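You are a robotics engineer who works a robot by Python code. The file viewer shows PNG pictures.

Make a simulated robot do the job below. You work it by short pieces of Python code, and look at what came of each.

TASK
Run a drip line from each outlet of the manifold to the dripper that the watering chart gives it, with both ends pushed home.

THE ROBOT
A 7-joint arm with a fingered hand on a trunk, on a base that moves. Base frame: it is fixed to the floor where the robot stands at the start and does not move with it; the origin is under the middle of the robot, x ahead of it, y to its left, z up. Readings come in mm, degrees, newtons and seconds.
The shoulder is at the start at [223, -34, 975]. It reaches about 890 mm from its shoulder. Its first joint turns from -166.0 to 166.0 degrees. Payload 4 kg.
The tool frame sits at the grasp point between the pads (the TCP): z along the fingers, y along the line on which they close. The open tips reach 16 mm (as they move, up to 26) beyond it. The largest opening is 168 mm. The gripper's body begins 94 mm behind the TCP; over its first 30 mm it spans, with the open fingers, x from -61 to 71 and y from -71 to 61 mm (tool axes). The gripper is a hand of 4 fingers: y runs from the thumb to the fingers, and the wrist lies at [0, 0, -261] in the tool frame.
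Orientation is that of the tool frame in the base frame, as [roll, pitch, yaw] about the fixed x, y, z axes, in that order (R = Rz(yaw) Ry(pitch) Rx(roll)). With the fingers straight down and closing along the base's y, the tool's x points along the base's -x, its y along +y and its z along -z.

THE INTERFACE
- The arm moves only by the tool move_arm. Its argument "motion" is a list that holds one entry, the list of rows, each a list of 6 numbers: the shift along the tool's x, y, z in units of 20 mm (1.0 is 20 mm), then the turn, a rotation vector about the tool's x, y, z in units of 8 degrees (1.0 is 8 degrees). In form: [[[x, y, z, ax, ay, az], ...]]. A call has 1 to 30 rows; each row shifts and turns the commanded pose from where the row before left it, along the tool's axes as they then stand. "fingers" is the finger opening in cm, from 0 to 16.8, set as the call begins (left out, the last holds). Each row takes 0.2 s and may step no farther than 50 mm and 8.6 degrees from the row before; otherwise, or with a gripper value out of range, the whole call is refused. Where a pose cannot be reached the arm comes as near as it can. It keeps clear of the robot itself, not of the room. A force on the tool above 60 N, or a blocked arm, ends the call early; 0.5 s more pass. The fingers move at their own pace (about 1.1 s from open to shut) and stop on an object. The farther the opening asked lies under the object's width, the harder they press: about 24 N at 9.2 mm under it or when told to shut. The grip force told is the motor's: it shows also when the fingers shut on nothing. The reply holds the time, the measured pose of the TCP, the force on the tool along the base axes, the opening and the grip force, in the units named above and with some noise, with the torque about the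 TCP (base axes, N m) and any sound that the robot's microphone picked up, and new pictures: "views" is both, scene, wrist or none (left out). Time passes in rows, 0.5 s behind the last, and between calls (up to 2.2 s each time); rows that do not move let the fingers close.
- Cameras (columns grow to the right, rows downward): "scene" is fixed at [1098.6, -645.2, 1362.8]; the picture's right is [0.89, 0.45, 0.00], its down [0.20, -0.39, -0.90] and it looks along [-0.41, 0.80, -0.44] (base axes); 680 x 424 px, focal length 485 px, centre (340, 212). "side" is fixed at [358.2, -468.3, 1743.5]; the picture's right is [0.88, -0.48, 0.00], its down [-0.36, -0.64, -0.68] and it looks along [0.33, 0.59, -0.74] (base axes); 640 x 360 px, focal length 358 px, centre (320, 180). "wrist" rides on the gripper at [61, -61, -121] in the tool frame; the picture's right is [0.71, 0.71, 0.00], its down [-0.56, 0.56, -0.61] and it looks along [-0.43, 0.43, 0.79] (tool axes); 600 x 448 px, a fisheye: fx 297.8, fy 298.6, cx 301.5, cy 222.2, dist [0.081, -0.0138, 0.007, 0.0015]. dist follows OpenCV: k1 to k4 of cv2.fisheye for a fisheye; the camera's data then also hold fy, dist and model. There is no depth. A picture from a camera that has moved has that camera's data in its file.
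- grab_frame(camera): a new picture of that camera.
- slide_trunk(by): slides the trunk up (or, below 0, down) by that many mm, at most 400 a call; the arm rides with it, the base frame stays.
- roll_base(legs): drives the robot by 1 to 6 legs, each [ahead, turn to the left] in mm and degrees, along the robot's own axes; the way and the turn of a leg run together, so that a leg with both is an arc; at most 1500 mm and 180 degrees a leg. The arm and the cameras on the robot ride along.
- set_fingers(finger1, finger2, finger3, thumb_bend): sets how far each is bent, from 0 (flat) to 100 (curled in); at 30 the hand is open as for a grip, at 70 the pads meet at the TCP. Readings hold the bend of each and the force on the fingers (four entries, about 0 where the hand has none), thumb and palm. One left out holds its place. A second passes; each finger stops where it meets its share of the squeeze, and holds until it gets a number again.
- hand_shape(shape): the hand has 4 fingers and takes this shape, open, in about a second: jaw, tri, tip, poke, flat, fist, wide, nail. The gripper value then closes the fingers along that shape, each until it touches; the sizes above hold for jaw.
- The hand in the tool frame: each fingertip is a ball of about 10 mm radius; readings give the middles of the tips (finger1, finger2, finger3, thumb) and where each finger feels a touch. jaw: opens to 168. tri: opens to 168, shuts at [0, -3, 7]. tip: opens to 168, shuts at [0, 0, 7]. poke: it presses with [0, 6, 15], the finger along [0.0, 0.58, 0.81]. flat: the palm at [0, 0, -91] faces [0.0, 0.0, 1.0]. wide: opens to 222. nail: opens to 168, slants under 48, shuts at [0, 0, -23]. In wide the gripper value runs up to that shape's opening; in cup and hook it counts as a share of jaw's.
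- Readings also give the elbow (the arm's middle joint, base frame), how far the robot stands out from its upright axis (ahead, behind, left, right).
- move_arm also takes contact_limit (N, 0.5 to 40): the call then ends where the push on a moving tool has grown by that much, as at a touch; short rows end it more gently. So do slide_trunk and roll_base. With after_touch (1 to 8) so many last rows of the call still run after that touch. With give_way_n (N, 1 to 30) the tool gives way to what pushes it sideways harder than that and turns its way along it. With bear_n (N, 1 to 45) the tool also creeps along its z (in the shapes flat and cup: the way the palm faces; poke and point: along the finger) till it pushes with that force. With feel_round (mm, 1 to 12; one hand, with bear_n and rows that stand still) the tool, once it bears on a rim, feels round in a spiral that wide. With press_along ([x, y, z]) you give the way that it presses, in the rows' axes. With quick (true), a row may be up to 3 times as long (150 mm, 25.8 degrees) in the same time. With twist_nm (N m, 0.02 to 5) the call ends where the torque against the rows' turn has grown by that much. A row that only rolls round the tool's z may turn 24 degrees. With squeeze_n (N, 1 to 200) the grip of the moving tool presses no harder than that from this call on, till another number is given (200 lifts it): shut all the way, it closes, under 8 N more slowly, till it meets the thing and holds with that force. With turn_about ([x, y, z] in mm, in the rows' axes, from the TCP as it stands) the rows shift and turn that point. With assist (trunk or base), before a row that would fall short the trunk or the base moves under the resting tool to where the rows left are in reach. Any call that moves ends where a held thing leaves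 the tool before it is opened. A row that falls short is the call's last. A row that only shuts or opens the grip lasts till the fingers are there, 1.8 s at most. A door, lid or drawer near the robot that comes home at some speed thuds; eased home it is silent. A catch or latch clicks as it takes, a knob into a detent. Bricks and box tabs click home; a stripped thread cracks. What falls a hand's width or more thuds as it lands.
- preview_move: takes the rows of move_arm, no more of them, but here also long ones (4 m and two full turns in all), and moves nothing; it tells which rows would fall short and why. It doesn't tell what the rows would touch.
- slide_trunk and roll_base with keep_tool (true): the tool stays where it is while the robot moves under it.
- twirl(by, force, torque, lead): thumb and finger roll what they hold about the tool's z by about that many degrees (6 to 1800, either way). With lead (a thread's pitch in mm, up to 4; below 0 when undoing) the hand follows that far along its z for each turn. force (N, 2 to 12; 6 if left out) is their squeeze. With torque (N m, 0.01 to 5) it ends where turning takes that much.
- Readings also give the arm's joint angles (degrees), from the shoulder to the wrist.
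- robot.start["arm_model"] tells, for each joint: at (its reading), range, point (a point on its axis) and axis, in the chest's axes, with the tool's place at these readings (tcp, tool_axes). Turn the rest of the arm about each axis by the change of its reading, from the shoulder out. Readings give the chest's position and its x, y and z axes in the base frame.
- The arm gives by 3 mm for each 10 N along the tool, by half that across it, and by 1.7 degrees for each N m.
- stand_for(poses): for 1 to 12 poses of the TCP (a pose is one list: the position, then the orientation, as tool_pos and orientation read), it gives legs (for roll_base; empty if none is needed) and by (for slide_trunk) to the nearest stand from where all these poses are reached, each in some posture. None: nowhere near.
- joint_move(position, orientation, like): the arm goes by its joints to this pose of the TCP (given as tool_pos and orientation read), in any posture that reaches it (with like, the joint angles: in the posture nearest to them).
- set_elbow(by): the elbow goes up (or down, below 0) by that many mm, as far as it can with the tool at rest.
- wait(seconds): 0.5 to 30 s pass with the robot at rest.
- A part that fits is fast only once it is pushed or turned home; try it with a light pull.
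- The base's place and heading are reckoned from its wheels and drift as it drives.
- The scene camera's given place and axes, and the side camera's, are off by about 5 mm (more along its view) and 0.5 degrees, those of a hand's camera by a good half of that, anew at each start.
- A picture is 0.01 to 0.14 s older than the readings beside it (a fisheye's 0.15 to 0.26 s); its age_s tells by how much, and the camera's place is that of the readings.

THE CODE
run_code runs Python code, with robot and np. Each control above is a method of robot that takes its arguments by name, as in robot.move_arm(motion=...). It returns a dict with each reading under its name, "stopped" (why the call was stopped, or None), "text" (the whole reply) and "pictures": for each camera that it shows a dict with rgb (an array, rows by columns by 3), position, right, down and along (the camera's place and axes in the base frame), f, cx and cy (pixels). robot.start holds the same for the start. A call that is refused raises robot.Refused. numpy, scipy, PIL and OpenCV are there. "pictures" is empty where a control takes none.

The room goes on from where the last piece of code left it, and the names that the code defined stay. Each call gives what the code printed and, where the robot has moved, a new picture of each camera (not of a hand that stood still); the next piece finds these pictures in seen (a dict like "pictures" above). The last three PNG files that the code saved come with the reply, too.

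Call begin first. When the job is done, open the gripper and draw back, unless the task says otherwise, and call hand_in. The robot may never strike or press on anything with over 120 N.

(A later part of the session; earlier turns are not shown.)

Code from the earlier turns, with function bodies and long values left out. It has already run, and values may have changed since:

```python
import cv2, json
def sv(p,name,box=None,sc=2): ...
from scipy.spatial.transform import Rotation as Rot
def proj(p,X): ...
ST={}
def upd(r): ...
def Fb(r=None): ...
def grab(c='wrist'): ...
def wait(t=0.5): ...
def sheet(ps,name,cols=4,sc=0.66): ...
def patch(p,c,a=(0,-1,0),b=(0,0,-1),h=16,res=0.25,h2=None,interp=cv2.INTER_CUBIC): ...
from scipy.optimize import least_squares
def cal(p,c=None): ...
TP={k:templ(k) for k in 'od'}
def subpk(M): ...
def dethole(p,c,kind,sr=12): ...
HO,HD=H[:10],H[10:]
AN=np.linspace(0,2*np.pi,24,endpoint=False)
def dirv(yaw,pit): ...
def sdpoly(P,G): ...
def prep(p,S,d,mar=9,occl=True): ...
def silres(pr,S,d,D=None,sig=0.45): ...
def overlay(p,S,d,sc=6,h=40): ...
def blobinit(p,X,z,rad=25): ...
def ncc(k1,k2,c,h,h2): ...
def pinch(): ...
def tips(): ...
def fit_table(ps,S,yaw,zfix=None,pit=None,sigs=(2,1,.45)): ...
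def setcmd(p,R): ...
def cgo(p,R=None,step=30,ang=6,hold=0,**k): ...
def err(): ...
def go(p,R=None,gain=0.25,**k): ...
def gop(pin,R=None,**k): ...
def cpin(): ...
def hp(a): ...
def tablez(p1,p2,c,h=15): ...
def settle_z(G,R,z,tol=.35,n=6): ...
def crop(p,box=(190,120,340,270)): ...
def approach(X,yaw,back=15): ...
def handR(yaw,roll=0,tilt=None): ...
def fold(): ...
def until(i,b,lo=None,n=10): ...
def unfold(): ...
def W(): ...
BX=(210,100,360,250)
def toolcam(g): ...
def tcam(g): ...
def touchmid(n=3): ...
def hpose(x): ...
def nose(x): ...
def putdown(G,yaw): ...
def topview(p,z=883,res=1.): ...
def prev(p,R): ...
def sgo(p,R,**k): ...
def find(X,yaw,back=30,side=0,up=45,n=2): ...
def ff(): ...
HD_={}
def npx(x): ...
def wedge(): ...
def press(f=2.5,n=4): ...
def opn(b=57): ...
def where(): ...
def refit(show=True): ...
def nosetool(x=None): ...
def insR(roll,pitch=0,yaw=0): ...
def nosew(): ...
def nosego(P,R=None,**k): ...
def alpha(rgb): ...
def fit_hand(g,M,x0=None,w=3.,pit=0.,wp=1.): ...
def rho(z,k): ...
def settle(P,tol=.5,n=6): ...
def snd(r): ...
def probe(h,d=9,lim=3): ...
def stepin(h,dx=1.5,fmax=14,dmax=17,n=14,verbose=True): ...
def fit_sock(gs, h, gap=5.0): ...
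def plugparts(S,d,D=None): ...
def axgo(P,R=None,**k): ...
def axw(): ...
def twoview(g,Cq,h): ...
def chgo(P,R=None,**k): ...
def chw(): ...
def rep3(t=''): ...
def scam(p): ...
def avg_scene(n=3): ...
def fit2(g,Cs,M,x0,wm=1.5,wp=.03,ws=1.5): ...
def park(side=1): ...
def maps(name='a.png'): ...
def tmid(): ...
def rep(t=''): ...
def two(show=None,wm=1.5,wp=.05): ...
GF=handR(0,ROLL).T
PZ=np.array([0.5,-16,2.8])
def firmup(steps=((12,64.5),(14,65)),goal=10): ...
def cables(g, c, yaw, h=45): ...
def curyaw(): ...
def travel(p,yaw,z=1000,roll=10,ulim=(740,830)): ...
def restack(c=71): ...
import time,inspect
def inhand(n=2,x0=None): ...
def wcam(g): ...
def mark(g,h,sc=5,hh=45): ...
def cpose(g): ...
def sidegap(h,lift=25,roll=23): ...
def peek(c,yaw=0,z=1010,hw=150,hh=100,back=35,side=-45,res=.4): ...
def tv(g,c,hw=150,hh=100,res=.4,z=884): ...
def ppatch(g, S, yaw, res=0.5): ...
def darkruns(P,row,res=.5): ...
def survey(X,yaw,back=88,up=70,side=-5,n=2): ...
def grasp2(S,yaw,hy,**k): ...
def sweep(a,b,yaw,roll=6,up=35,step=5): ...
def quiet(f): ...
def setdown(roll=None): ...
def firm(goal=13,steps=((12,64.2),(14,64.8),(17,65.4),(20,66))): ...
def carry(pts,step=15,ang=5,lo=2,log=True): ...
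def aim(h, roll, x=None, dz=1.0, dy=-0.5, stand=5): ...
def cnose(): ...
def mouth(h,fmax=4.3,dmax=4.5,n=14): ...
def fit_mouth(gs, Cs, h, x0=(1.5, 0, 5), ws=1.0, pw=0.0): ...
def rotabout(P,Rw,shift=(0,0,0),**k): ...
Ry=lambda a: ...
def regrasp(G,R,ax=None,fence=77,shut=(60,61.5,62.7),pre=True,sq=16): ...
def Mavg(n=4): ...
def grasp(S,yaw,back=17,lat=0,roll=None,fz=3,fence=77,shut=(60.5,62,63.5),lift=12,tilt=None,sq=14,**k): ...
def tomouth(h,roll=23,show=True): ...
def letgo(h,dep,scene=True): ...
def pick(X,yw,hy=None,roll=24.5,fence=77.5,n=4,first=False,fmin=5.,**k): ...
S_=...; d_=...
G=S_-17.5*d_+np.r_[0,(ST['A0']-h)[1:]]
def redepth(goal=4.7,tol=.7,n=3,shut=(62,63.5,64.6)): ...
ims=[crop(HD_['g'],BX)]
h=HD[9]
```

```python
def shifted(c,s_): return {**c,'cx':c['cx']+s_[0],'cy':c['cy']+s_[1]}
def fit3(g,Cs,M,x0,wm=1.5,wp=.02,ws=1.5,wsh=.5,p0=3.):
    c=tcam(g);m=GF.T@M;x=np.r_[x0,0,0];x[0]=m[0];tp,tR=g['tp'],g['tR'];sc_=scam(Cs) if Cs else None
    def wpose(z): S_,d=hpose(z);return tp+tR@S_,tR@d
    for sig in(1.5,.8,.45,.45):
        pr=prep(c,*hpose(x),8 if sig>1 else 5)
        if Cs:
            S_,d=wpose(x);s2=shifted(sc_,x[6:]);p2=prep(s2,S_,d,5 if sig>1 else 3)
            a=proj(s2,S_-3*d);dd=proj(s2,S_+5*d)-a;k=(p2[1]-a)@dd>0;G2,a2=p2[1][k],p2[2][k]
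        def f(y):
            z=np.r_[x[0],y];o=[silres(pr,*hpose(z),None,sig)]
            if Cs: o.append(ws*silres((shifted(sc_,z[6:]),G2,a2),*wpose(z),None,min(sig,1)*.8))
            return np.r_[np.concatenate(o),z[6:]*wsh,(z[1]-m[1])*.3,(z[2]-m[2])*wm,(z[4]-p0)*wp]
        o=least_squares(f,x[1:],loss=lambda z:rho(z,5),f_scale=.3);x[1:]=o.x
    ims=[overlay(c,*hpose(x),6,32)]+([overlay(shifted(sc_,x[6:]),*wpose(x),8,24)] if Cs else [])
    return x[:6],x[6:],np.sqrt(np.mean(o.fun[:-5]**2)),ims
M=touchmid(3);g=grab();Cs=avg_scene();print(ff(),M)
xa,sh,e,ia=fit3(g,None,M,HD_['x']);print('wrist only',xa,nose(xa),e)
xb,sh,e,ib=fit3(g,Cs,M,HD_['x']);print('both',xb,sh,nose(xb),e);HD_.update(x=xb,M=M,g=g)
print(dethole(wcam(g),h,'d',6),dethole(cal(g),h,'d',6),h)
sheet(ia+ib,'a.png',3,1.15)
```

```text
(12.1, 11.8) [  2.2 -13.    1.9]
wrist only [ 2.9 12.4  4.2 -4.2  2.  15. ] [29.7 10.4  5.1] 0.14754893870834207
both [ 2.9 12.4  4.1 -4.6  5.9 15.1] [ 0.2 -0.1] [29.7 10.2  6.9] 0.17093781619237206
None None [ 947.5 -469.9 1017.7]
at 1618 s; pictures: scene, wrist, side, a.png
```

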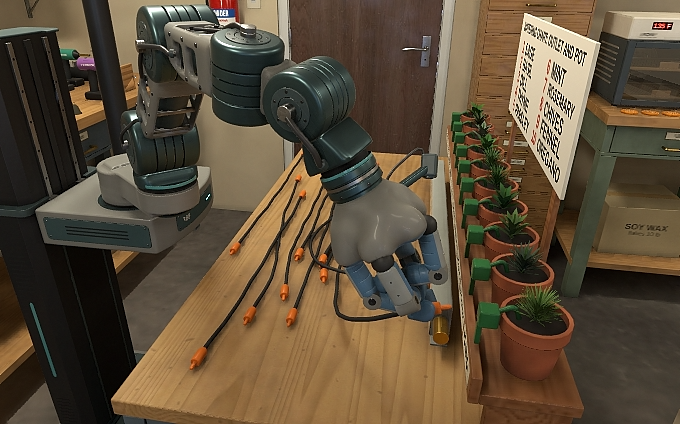

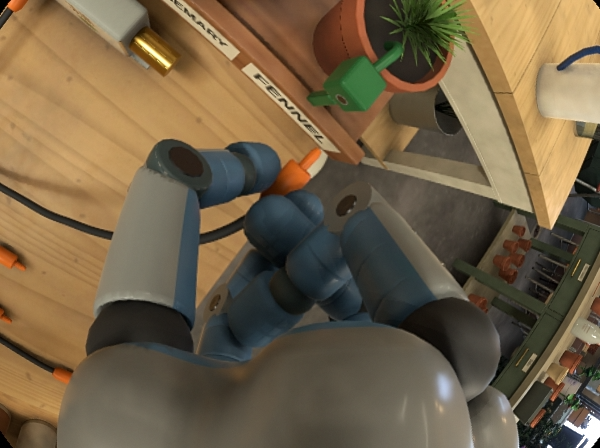

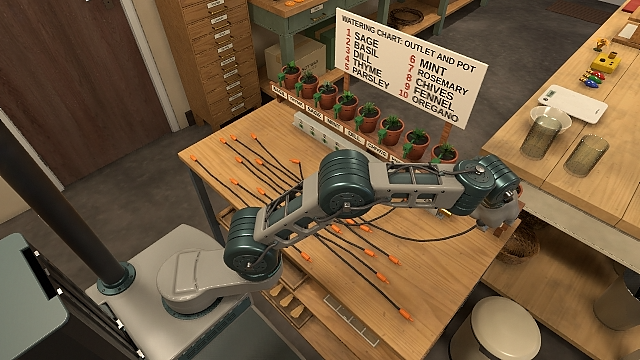

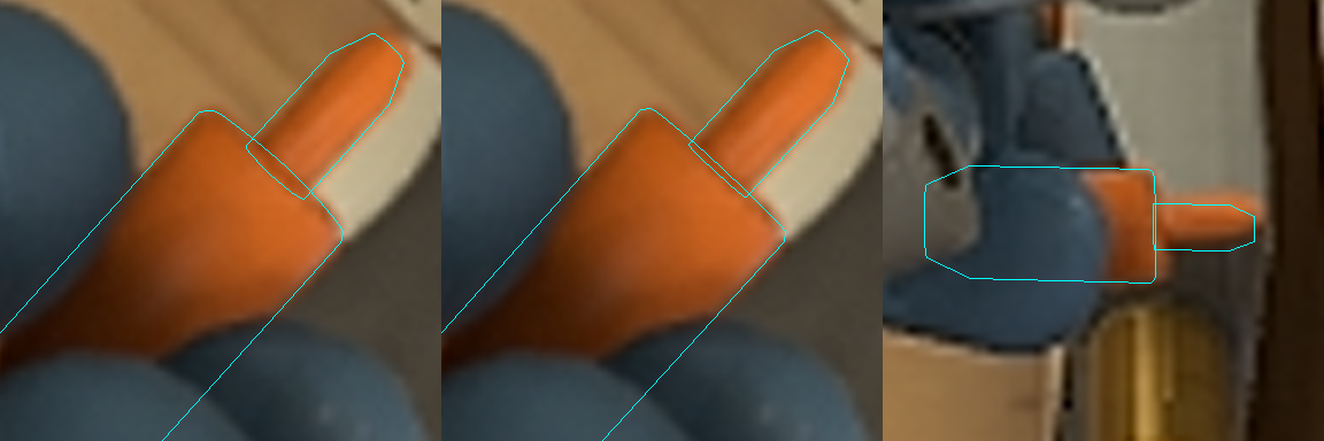

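```python
def dethole(p,c,kind,sr=5):
    T,hh=TP[kind];P=patch(p,c,h=hh+sr).astype(np.float32)
    M=cv2.matchTemplate(P,T,cv2.TM_CCOEFF_NORMED);mx,x,y=subpk(M)
    X=np.array(c)+[0,-(x*.25-sr),-(y*.25-sr)]
    return round(mx,2),proj(p,X),X
def orange(rgb): f=rgb.astype(float);return np.maximum(f[...,0]-2*f[...,1]+f[...,2],0)
def nose_scene(Cs,S_,d,s0=2.5,s1=9,w=6):
    # height of the nose in the scene picture against the model, in mm along z
    c=scam(Cs);O=orange(c['rgb']).astype(np.float32);zz=np.arange(-w,w+.01,.25);ss=np.arange(s0,s1+.01,.5)
    X=S_+ss[None,:,None]*d+zz[:,None,None]*np.array([0,0,1.]);uv=proj(c,X).astype(np.float32)
    v=cv2.remap(O,uv[...,0],uv[...,1],cv2.INTER_LINEAR).mean(1);v=np.maximum(v-.35*v.max(),0);return (v@zz)/v.sum()
def setpitch(g,pit):
    x,sh,e,im=fit3(g,None,HD_['M'],np.r_[HD_['x'][:4],pit,HD_['x'][5]],wp=3,p0=pit);HD_['x']=x;return x,e
print(setpitch(g,9.),nose(HD_['x']))
R=insR(-5);nt=nosetool()[0]
print(prev(h+[-5,0,0]-R@nt+R@PZ,R))
ims=[]
for a in (26,19,12):
    cgo(h+[-a,0,.5]-R@nt,R,step=6,ang=3,hold=2);g=grab();Cs=avg_scene(2);S_,d=hpose(HD_['x']);Sw=g['tp']+g['tR']@S_;dw=g['tR']@d;p_,R_=cpose(g)
    m,uv,X=dethole(wcam(g),h,'d');print(a,'read',nosew()-h,'cam',p_+R_@nt-h,'hole',m,X-h,'cal',dethole(cal(g),h,'d')[2]-h,'scene dz',round(nose_scene(Cs,Sw,dw),1),ff())
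    ims.append(mark(g,h,4,60))
ims.append(overlay(scam(Cs),Sw,dw,8,30));sheet(ims,'a.png',2,1.2)
```

```text
(array([ 2.9, 12.4,  4. , -4.9,  9. , 15.1]), np.float64(0.158958143024915)) [29.5 10.1  8.3]
would fall short: row 2 (row 2: the arm can't take that pose from this posture; short by 6.0 mm and 2.0 degrees; no clear posture reaches the last pose from here; it does with the base 100.0 mm ahead and 0.0 to the left; it does with the tool turned by [5.0, -14.0, 1.0] degrees about the base axes; with assist the robot looks for a place from which the rows are in reach)
26 read [-25.9  -0.7   0.4] cam [-25.9   0.5   1.1] hole 0.62 [ 0.  -1.5 -3.4] cal [ 0.  -0.3 -2.5] scene dz 2.4 (12.0, 11.8)
19 read [-18.5   2.    0.9] cam [-18.3   1.3   1.6] hole 0.5 [ 0.  -2.2 -3.8] cal [ 0.  -2.4 -2.3] scene dz 1.9 (11.9, 11.8)
12 read [-17.6   0.    0.3] cam [-18.1   1.7   1.4] hole 0.53 [ 0.  -0.6  1.1] cal [ 0.   0.  -0.2] scene dz 3.7 (11.5, 12.0)
at 1626 s; pictures: scene, wrist, side, a.png
```

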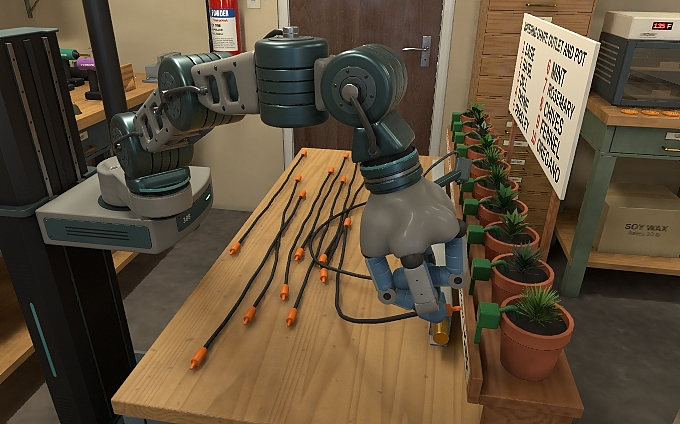

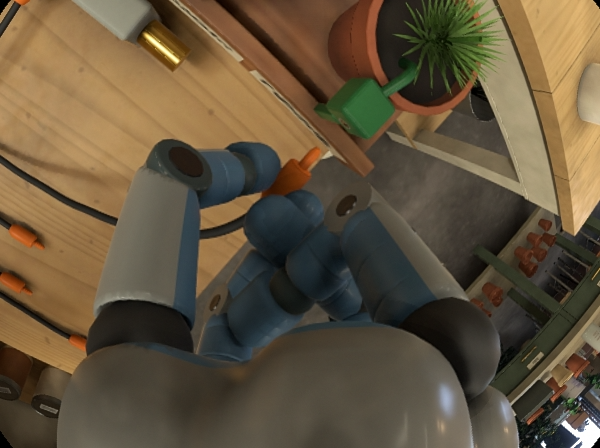

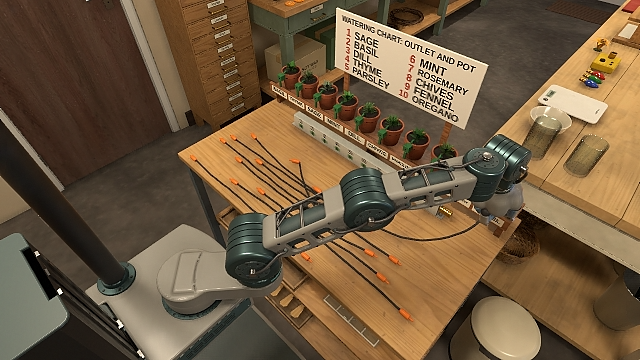

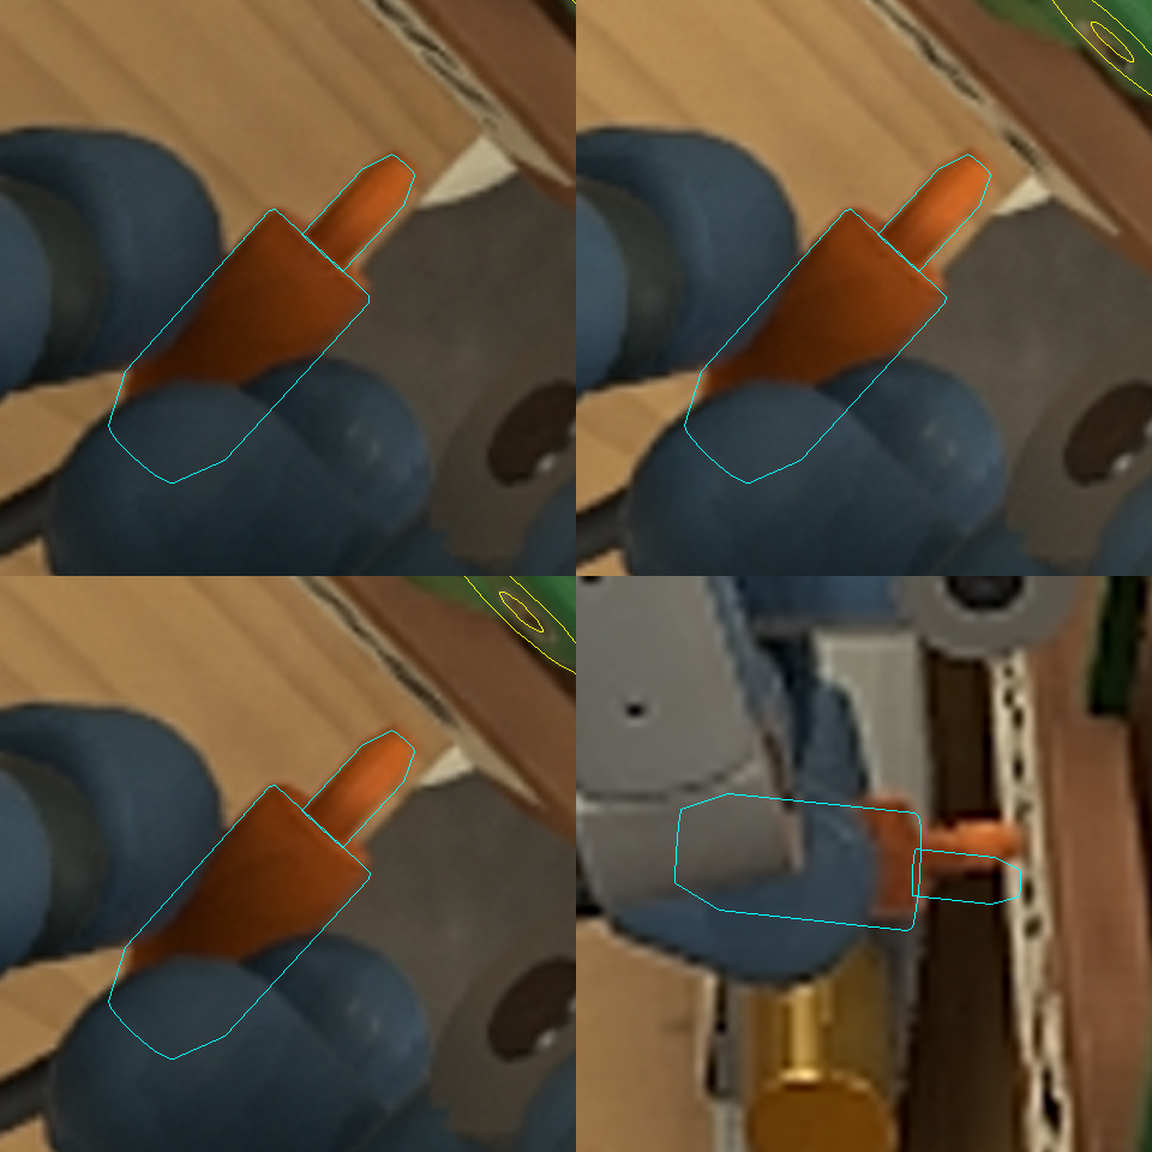

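```python
Cs=avg_scene(2);c=scam(Cs);g=grab();uv=proj(c,h).astype(int);x0,y0=uv-[45,28];k=10
im=cv2.resize(c['rgb'][y0:y0+56,x0:x0+84],None,fx=k,fy=k,interpolation=cv2.INTER_CUBIC)
def draw(im,P,col=(255,255,0)): cv2.polylines(im,[((proj(c,P)-[x0,y0]+.5)*k).round().astype(np.int32)],True,col,1)
for du in (0,22): draw(im,h+np.array([[du,-12,-12],[du,12,-12],[du,12,12],[du,-12,12]]))
draw(im,h+2.9*np.stack([0*AN,np.cos(AN),np.sin(AN)],1))
sv(im,'a.png',None,1);uv=proj(wcam(g),h).astype(int);sv(g,'b.png',(250,60,410,210),5)
for ro in (-15,-22,-30):
    for ti in (10,18): print(ro,ti,prev(h+[-20,0,0],handR(0,ro,ti))[:110])
```

```text
-15 10 would fall short: row 2 (row 2: the arm can't take that pose from this posture; short by 9.0 mm and 6.0 degree
-15 18 every row is in reach
-22 10 would fall short: row 2 (row 2: the arm can't take that pose from this posture; short by 8.0 mm and 6.0 degree
-22 18 every row is in reach
-30 10 would fall short: row 3 (row 3: the arm can't take that pose from this posture; short by 3.0 mm and 2.0 degree
-30 18 every row is in reach
at 1629 s; pictures: scene, wrist, side, a.png, b.png
```

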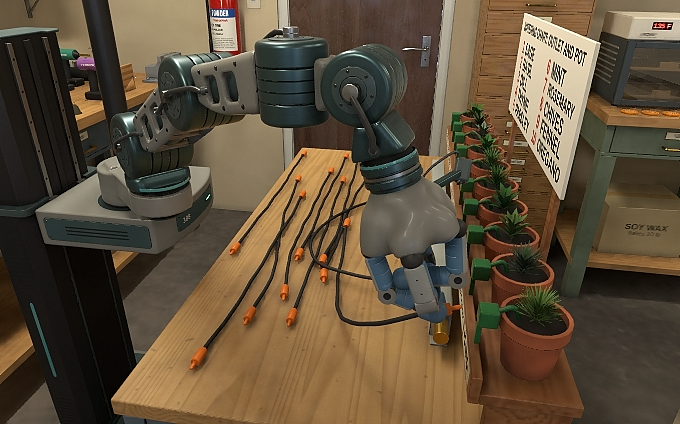

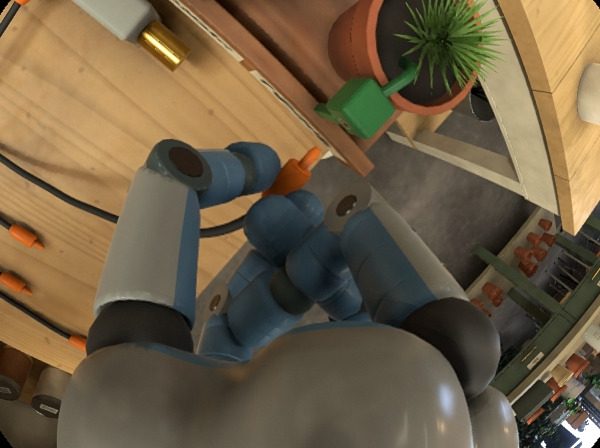

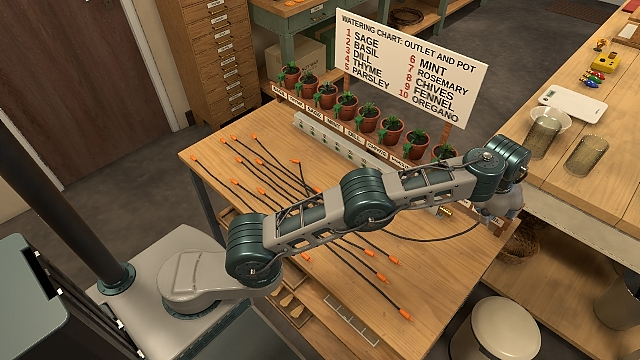

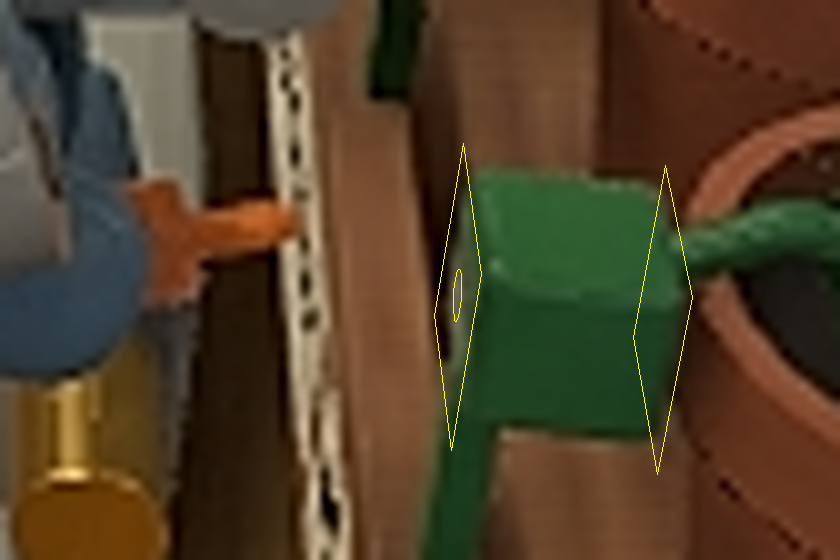

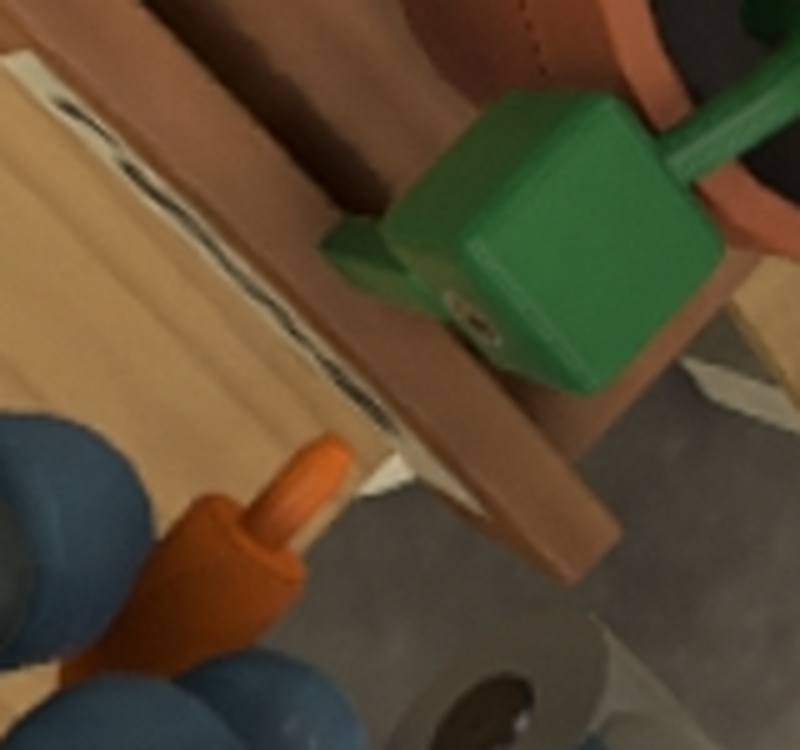

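```python
def orange(rgb): f=rgb.astype(float);return np.maximum(f[...,0]-f[...,1]-.5*f[...,2]-30,0)
def nose_scene(Cs,S_,d,s0=2.5,s1=9,w=8):
    c=scam(Cs);O=orange(c['rgb']).astype(np.float32);zz=np.arange(-w,w+.01,.25);ss=np.arange(s0,s1+.01,.5)
    X=S_+ss[None,:,None]*d+zz[:,None,None]*np.array([0,0,1.]);uv=proj(c,X).astype(np.float32)
    v=cv2.remap(O,uv[...,0],uv[...,1],cv2.INTER_LINEAR).mean(1);v=np.maximum(v-.2*v.max(),0);return (v@zz)/max(v.sum(),1e-6)
def quickfit(g,pit):
    c=tcam(g);x=HD_['x'].copy();x[4]=pit
    for sig in (1.,.45):
        pr=prep(c,*hpose(x),6)
        def f(y): z=x.copy();z[[1,3,5]]=y;return np.r_[silres(pr,*hpose(z),None,sig),(z[1]-12.5)*.3]
        o=least_squares(f,x[[1,3,5]],loss='soft_l1',f_scale=.3,max_nfev=12);x[[1,3,5]]=o.x
    HD_['x']=x;return x
def track(s1=9,gain=1.):
    g=grab();Cs=grab('scene');p_,R_=cpose(g);tp=(p_+g['tp'])/2;tR=Rot.from_matrix([R_,g['tR']]).mean().as_matrix();pit=HD_['x'][4]
    for i in range(2):
        S_,d=hpose(HD_['x']);dz=nose_scene(Cs,tp+tR@S_,tR@d,s1=s1);pit+=gain*np.degrees(dz/21);HD_['x'][4]=pit
        if i==0: quickfit(g,pit)
    nt,d=nosetool();ST['tr']=(g,Cs,tp,tR);return tp+tR@nt,tR@d
def shot(h,sc=4):
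    g,Cs,tp,tR=ST['tr'];S_,d=hpose(HD_['x']);return np.vstack([mark(g,h,3,50),overlay(scam(Cs),tp+tR@S_,tR@d,6,25)])
HD_['x'][4]=22;quickfit(g,22);t0=time.time();tip,d=track();print(HD_['x'],tip-h,d,time.time()-t0)
yawc=-np.degrees(np.arctan2(*(handR(0,-15,18)@nosetool()[1])[[1,0]]));R=handR(yawc*.6,-15,18);print(R@nosetool()[1]);ims=[]
cgo(h+[-10,0,-1]-R@nosetool()[0],R,step=10,ang=6,hold=1)
for a in (-4,-.5,1.5,3,4.5):
    tip,d=track(s1=9 if a<2 else 7);ims.append(shot(h));F=Fb();print('tip',tip-h,'pitch',round(HD_['x'][4],1),np.degrees(np.arcsin(d[2])).round(1),'F',F,ff(),ST['r']['time'])
    if F[0]<-2.5: break
    e=h+[a,0,-.8]-tip;e[1:]*=.8
    if a>2: e[1:]=0
    cgo(ST['cp']+e,step=8,hold=2)
tip,d=track(s1=6);ims.append(shot(h));print('tip',tip-h,'F',Fb(),ff());sheet(ims,'a.png',len(ims),.75)
```

```text
[ 2.9 12.1  4.  -3.8 23.6 15.6] [-18.7   3.8   6.3] [1.  0.1 0.2] 8.430714130401611
[1.  0.1 0.2]
tip [-19.3   1.2  -3.1] pitch 23.8 9.2 F [ 0.1 -0.3  0.4] (11.8, 12.1) 1634.1
tip [-4.8  0.4 -1.6] pitch 22.0 7.2 F [0.1 0.4 0.1] (12.0, 12.0) 1635.5
tip [ 0.1 -1.1  0.1] pitch 24.3 11.2 F [-0.1 -0.1 -0.2] (10.9, 11.1) 1637.1
tip [ 1.4 -0.6 -0.2] pitch 23.1 9.0 F [-1.3  0.9 -1.1] (11.2, 11.1) 1637.8
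tip [ 1.5  0.1 -1.2] pitch 23.5 9.3 F [-3.2  0.6 -0.6] (11.7, 11.3) 1638.5
tip [ 1.4  0.1 -1.1] F [-3.2  0.6 -0.6] (11.7, 11.3)
at 1639 s; pictures: scene, wrist, side, a.png
```

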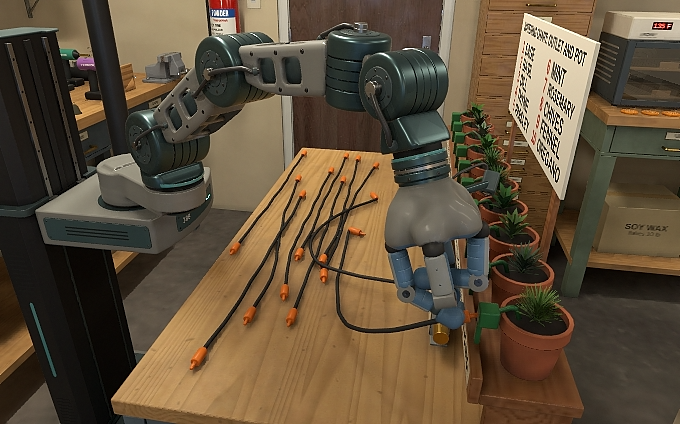

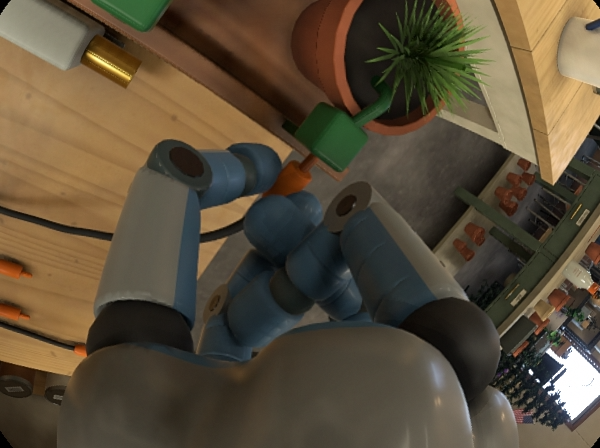

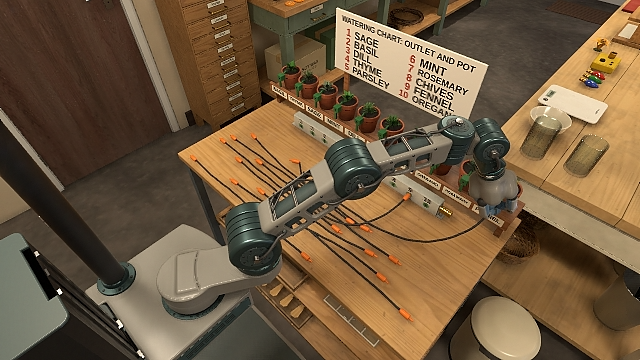

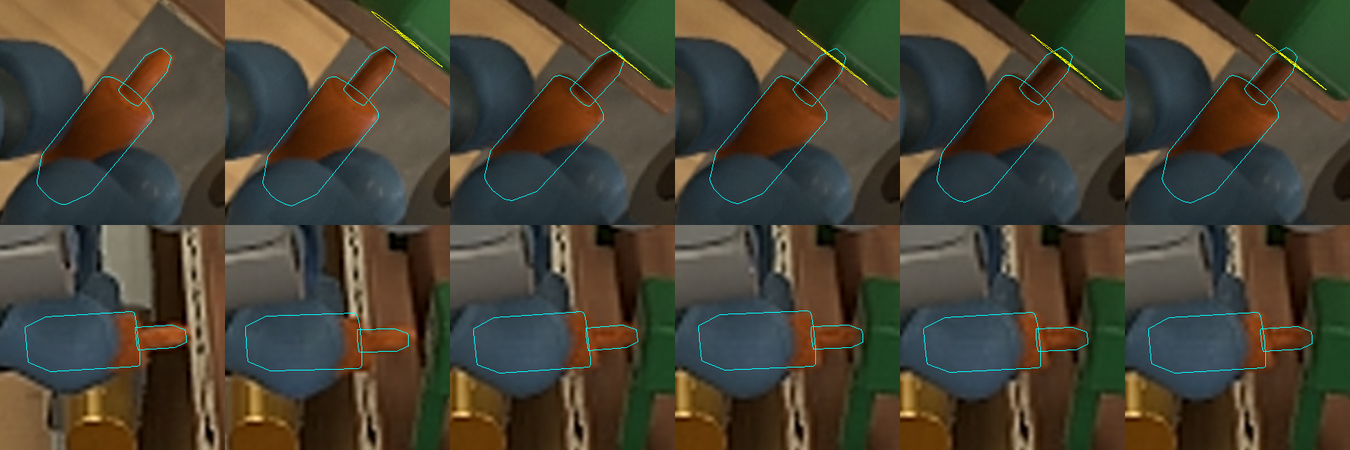

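```python
ims=[]
for i in range(7):
    F=Fb();dx=np.clip((5.5+F[0])*.45,-1,1.5);dz=np.clip((F[2]+1.2)*.8,-1,1.3);dy=np.clip(F[1]*.4,-.6,.6)*(abs(F[1])>.6)
    if np.degrees(np.arcsin(d[2]))<2: dz=np.clip(F[2]*.4,-.6,.6)
    r=cgo(ST['cp']+[dx,dy,dz],hold=3);g=grab();Cs=grab('scene');ST['tr']=(g,Cs,g['tp'],g['tR'])
    P=ST['p']+ST['R']@HD_['M']-h;d=-P/np.linalg.norm(P)
    print(np.round([dx,dy,dz],1),'pinch',P,'F',Fb(),ff(),tmid(),snd(r));ims.append(shot(h))
    if P[0]>-22.5 or min(ff())<4: break
sheet(ims,'a.png',len(ims),.65)
```

```text
[1.  0.  0.5] pinch [-24.4  -0.1  -5.3] F [-4.8  0.5 -1.2] (11.9, 11.6) [  0.7 -11.9   3. ] []
[0.3 0.  0. ] pinch [-23.4   0.2  -4.7] F [-5.2  0.4 -1.6] (11.3, 11.8) [  0.8 -11.7   2.5] []
[ 0.1  0.  -0.3] pinch [-23.4   0.2  -4.7] F [-5.3  0.8 -1.6] (11.3, 11.7) [  1.1 -11.8   2.6] []
[ 0.1  0.3 -0.3] pinch [-23.1  -0.1  -4.9] F [-7.   1.2 -1.2] (11.9, 11.8) [  0.7 -11.8   2.6] []
[-0.7  0.5  0. ] pinch [-23.2   0.2  -5.2] F [-4.9  0.1 -0.2] (12.3, 11.4) [  0.9 -12.2   2.8] []
[0.3 0.  0.8] pinch [-23.3   0.2  -4.8] F [-5.4  0.6 -1.7] (11.4, 11.9) [  0.7 -11.6   3.2] []
[ 0.1  0.3 -0.4] pinch [-23.3   0.2  -4.8] F [-5.   0.6 -1.9] (11.6, 11.8) [  1.4 -11.9   2.3] []
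at 1645 s; pictures: scene, wrist, side, a.png
```

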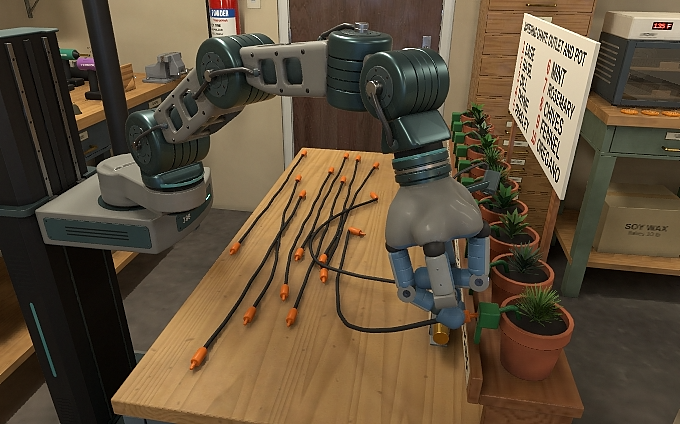

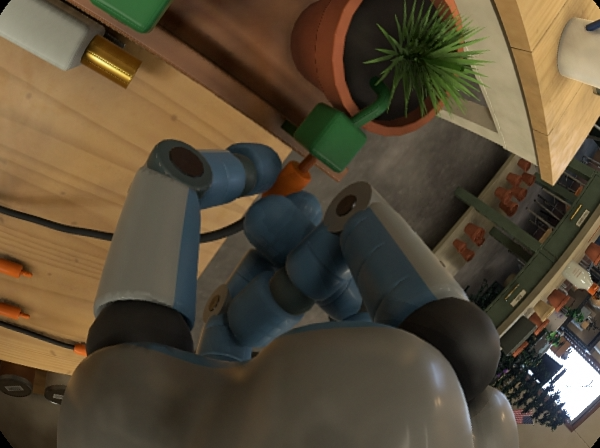

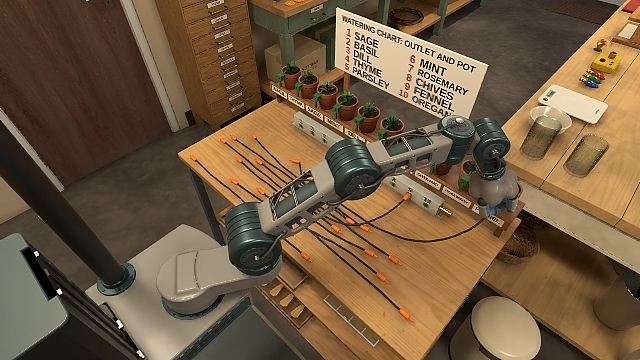

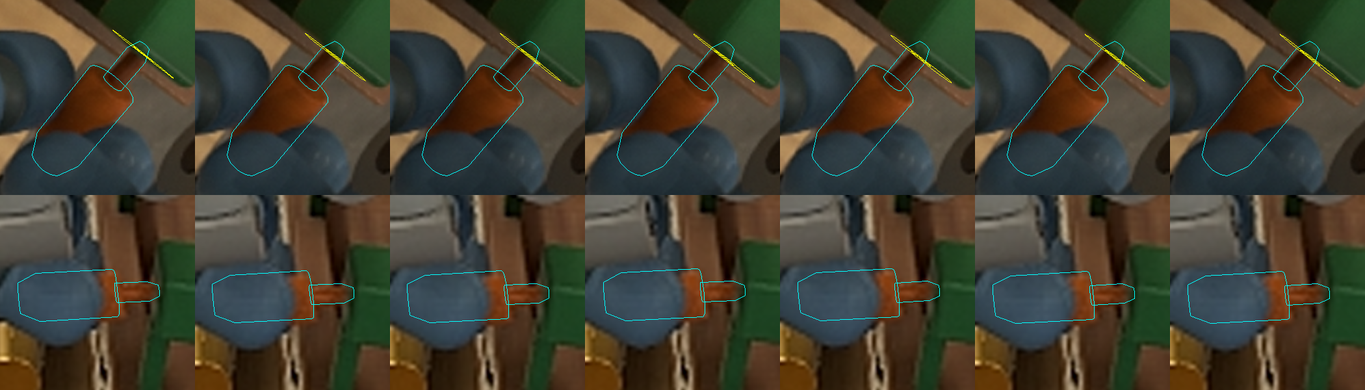

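```python
ims=[]
for dz in (1.5,1.5,1.5,1,0,0):
    F=Fb();dx=np.clip((6+F[0])*.45,-1,1.5);dy=np.clip(F[1]*.4,-.6,.6)*(abs(F[1])>.6)
    if (ST['p']+ST['R']@HD_['M']-h)[2]>-.7: dz=np.clip(F[2]*.3,-.6,.6)
    r=cgo(ST['cp']+[dx,dy,dz],hold=3);g=grab();Cs=grab('scene');ST['tr']=(g,Cs,g['tp'],g['tR'])
    P=ST['p']+ST['R']@HD_['M']-h
    print(np.round([dx,dy,dz],1),'pinch',P,'F',Fb(),ff(),tmid(),snd(r));ims.append(shot(h))
    if P[0]>-20.5 or min(ff())<4: break
sheet(ims,'a.png',len(ims),.75)
```

```text
[0.4 0.2 1.5] pinch [-24.2  -1.3  -3.5] F [-7.5  1.2 -2.3] (10.8, 12.2) [  0.9 -12.2   2.5] []
[-0.7  0.5  1.5] pinch [-22.8   1.1  -4.5] F [-6.   0.6 -2.7] (10.5, 12.0) [  0.8 -12.3   2.3] []
[-0.   0.   1.5] pinch [-24.4  -0.1  -1.4] F [-5.5  1.  -3. ] (9.9, 11.7) [  0.8 -12.    2.6] []
[0.2 0.4 1. ] pinch [-23.7   1.   -1.5] F [-4.9  1.3 -3. ] (9.7, 11.7) [  1.5 -11.8   2.8] []
[0.5 0.5 0. ] pinch [-22.1   2.7  -0.6] F [-2.9  1.1 -2.9] (9.5, 11.4) [  1.1 -11.7   3. ] []
[ 1.4  0.4 -0.6] pinch [-22.    2.7  -1.1] F [-5.   0.4 -1.4] (10.8, 11.5) [  0.8 -11.9   2.2] []
at 1650 s; pictures: scene, wrist, side, a.png
```

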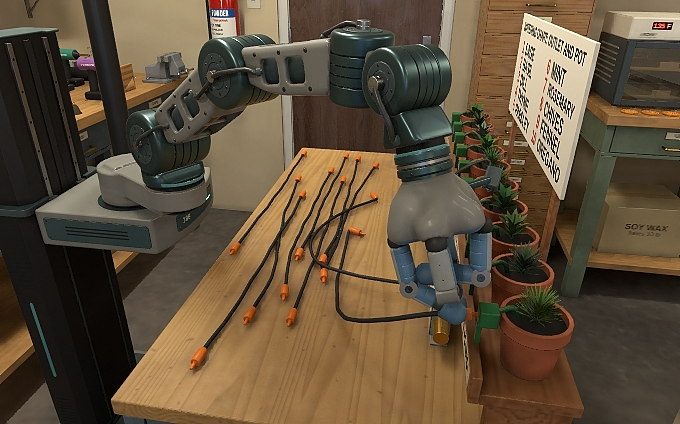

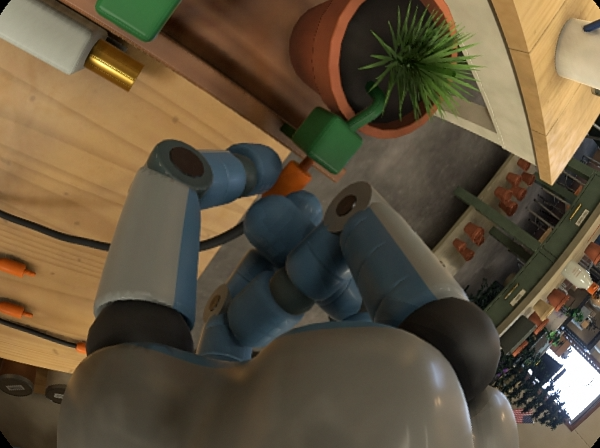

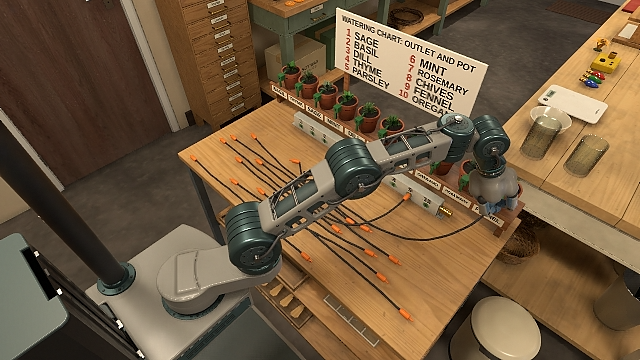

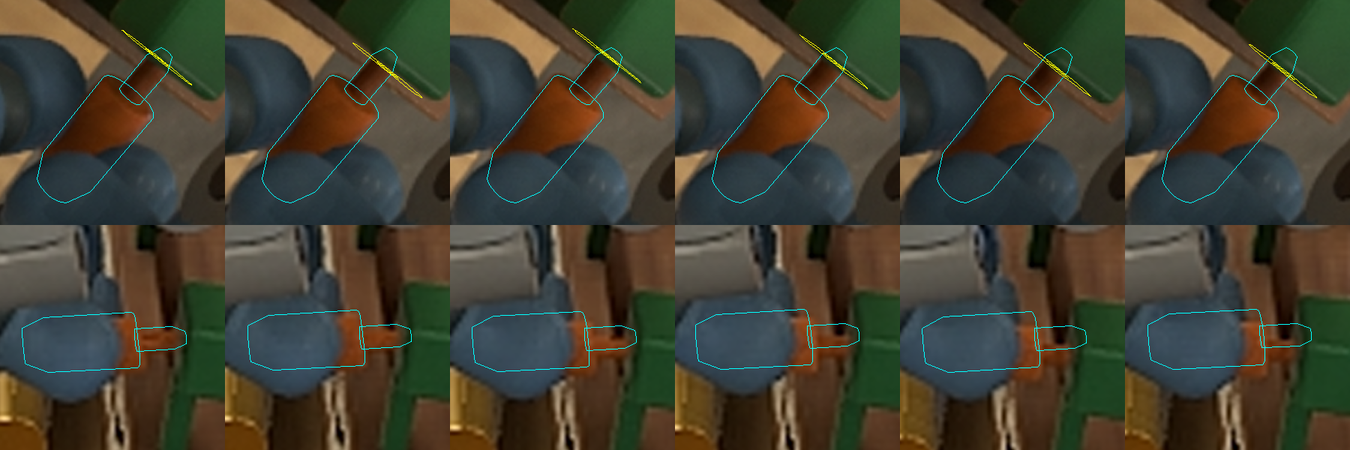

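```python
PP=np.array([1.,-9.3,.8])
def pushhome(h,R,A,gap,fmax=21,n=26,verbose=True,ax=None):
    """A: offset of the plug's axis from h in the command frame; gap: shoulder to face"""
    ax=PP if ax is None else ax
    upd(robot.set_fingers(finger3=77.5,thumb_bend=57));cgo(ST['cp']+ST['cR']@[0,1.5,0],squeeze_n=16)
    G=h+np.r_[-gap-32.5,A[1:]]
    cgo(G+[-2,0,0]-R@(ax+[0,-3.5,0]),R,step=5,ang=4);cgo(G-R@ax,R,step=3,hold=1)
    for b in (63,65,66.5,67.5): upd(robot.set_fingers(thumb_bend=b))
    wait(.5);print('  gripped',Fb(),ff(),ST['r']['touch'][2:])
    return pushon(h,fmax,n,verbose,ax)
def pushon(h,fmax=21,n=26,verbose=True,ax=None):
    ax=PP if ax is None else ax
    c=ST['cp'].copy();wig=[(0,1),(1,0),(0,-1),(-1,0)];log=[];still=0
    for i in range(n):
        F=Fb();c[0]+=np.clip((fmax+F[0])*.33,-1,2.5);w=np.array(wig[i%4])*1.1*(F[0]<-8)
        if len(log)>=2: c[1:]+=np.clip(np.mean([l[1:3] for l in log[-2:]],0)*.18,-.4,.4)
        r=cgo(c+np.r_[0,w],hold=2);F=Fb();P=ST['p']+ST['R']@ax-h;log.append(np.r_[F,P,ST['cp'][0]+F[0]*.4-c[0]*0])
        if verbose: print('  ',P,'F',F,ff(),snd(r))
        if min(ff())<2 or r['stopped']: print('  lost the plug');break
        L=np.array(log)
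        if len(L)>=6 and L[-5:,0].max()<-fmax+2.5: break
    L=np.array(log);ST['L']=L;print('  end: at',L[-4:,3:6].mean(0),'F',L[-4:,:3].mean(0),'steps',len(L),'from',L[0,3].round(1));return L
def release(back=14,up=0):
    F=Fb();cgo(ST['cp']+[F[0]*.4,0,0],step=4,hold=1);opn(57);cgo(ST['cp']+ST['cR']@[0,2,0]);cgo(ST['cp']+[-3,0,0]+ST['cR']@[0,0,-22],step=8)
cgo(ST['cp']+[-1.5,0,0],hold=1);P=ST['p']+ST['R']@HD_['M']-h;A=ST['cp']+ST['cR']@HD_['M']-h;print(P,A,Fb())
opn(57);cgo(ST['cp']+ST['cR']@[0,1.5,0],hold=1);wait(.5);g=grab();Cs=avg_scene()
y,S_,d_,ims=fit_mouth([g],Cs,h,x0=(5.5,0,4));print(y,S_-32*d_-h);sheet(ims,'a.png',2,1.2)
R=handR(0,-8,32);print(prev(h+[-25,0,0],R))
```

```text
[-22.1   2.9  -0.9] [-12.7   1.5   1.7] [-1.3 -0.9 -1.2]
[ 2.   1.  12.  -0.2 -4.   3.5 -0.5] [-41.   -0.7  -8.7]
every row is in reach
at 1654 s; pictures: scene, wrist, side, a.png
```

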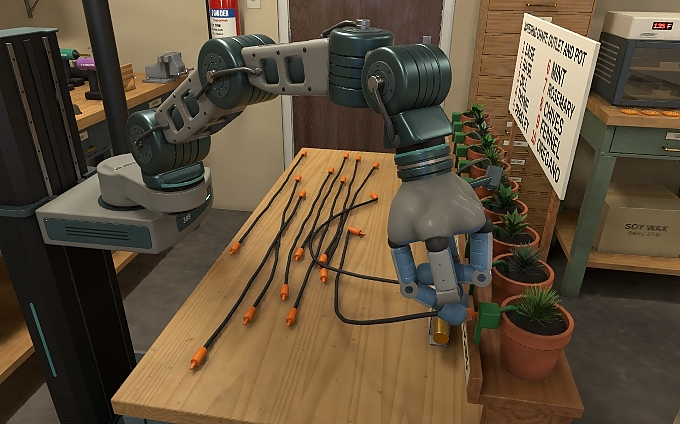

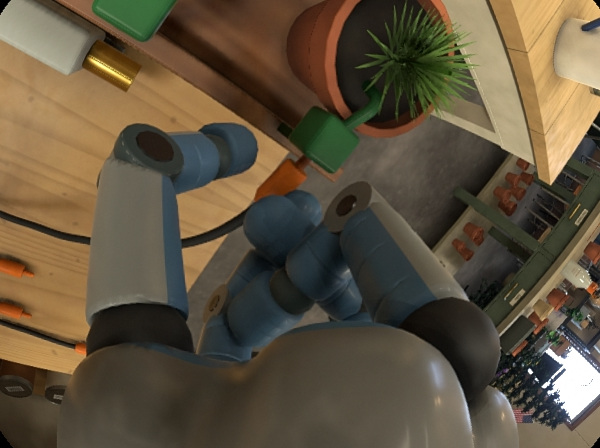

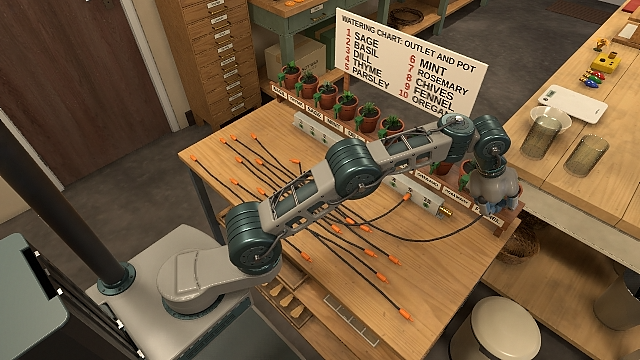

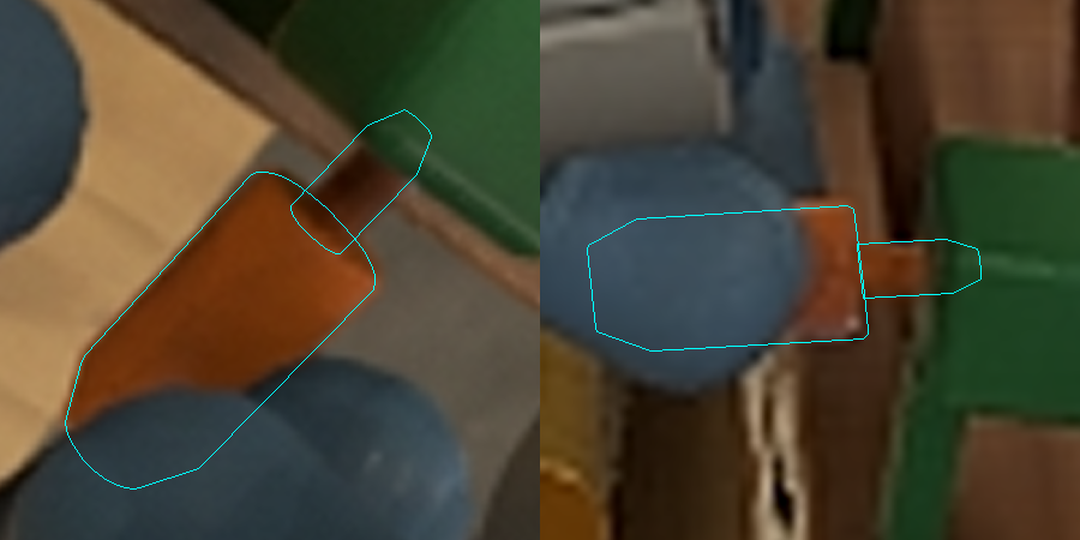

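```python
def sync(n=3,amp=(0,0,.8)):
    # take the mean of several readings as the commanded pose (readings are noisy, the arm is not)
    Es=[];Rs=[];a=ST['cR'].T@np.array(amp,float)
    for i in range(n):
        cgo(ST['cp']+np.array(amp,float)*(1 if i%2==0 else -1),hold=2);g=grab();p_,R_=cpose(g)
        Es+=[ST['p']-ST['cp'],p_-ST['cp']];Rs+=[ST['R'],R_]
    e=np.mean(Es,0);setcmd(ST['cp']+e,Rot.from_matrix(Rs).mean().as_matrix());ST['E']=np.zeros(3);return e
setcmd(ST['p'],ST['R'])
R=handR(0,-8,32);cgo(ST['cp']+ST['cR']@[0,2,-10],step=5);cgo(h+[-48,0,6]-R@(PP+[0,-3.5,0]),R,step=6,ang=4,hold=1);print(sync(),Fb(),ff())
g=grab();Cs=avg_scene();y,S_,d_,ims=fit_mouth([g],Cs,h,x0=(5,0,6));print(y,S_-32*d_-h);sheet(ims,'a.png',2,1.2)
```

```text
[-0.4 -0.4  0.2] [-0.2  0.1 -0.2] (0.1, 0.1)
[ 4.8 -2.4 12.2 -1.5 -0.6  0.8 -0.8] [-38.2   1.6  -8.3]
at 1659 s; pictures: scene, wrist, side, a.png
```

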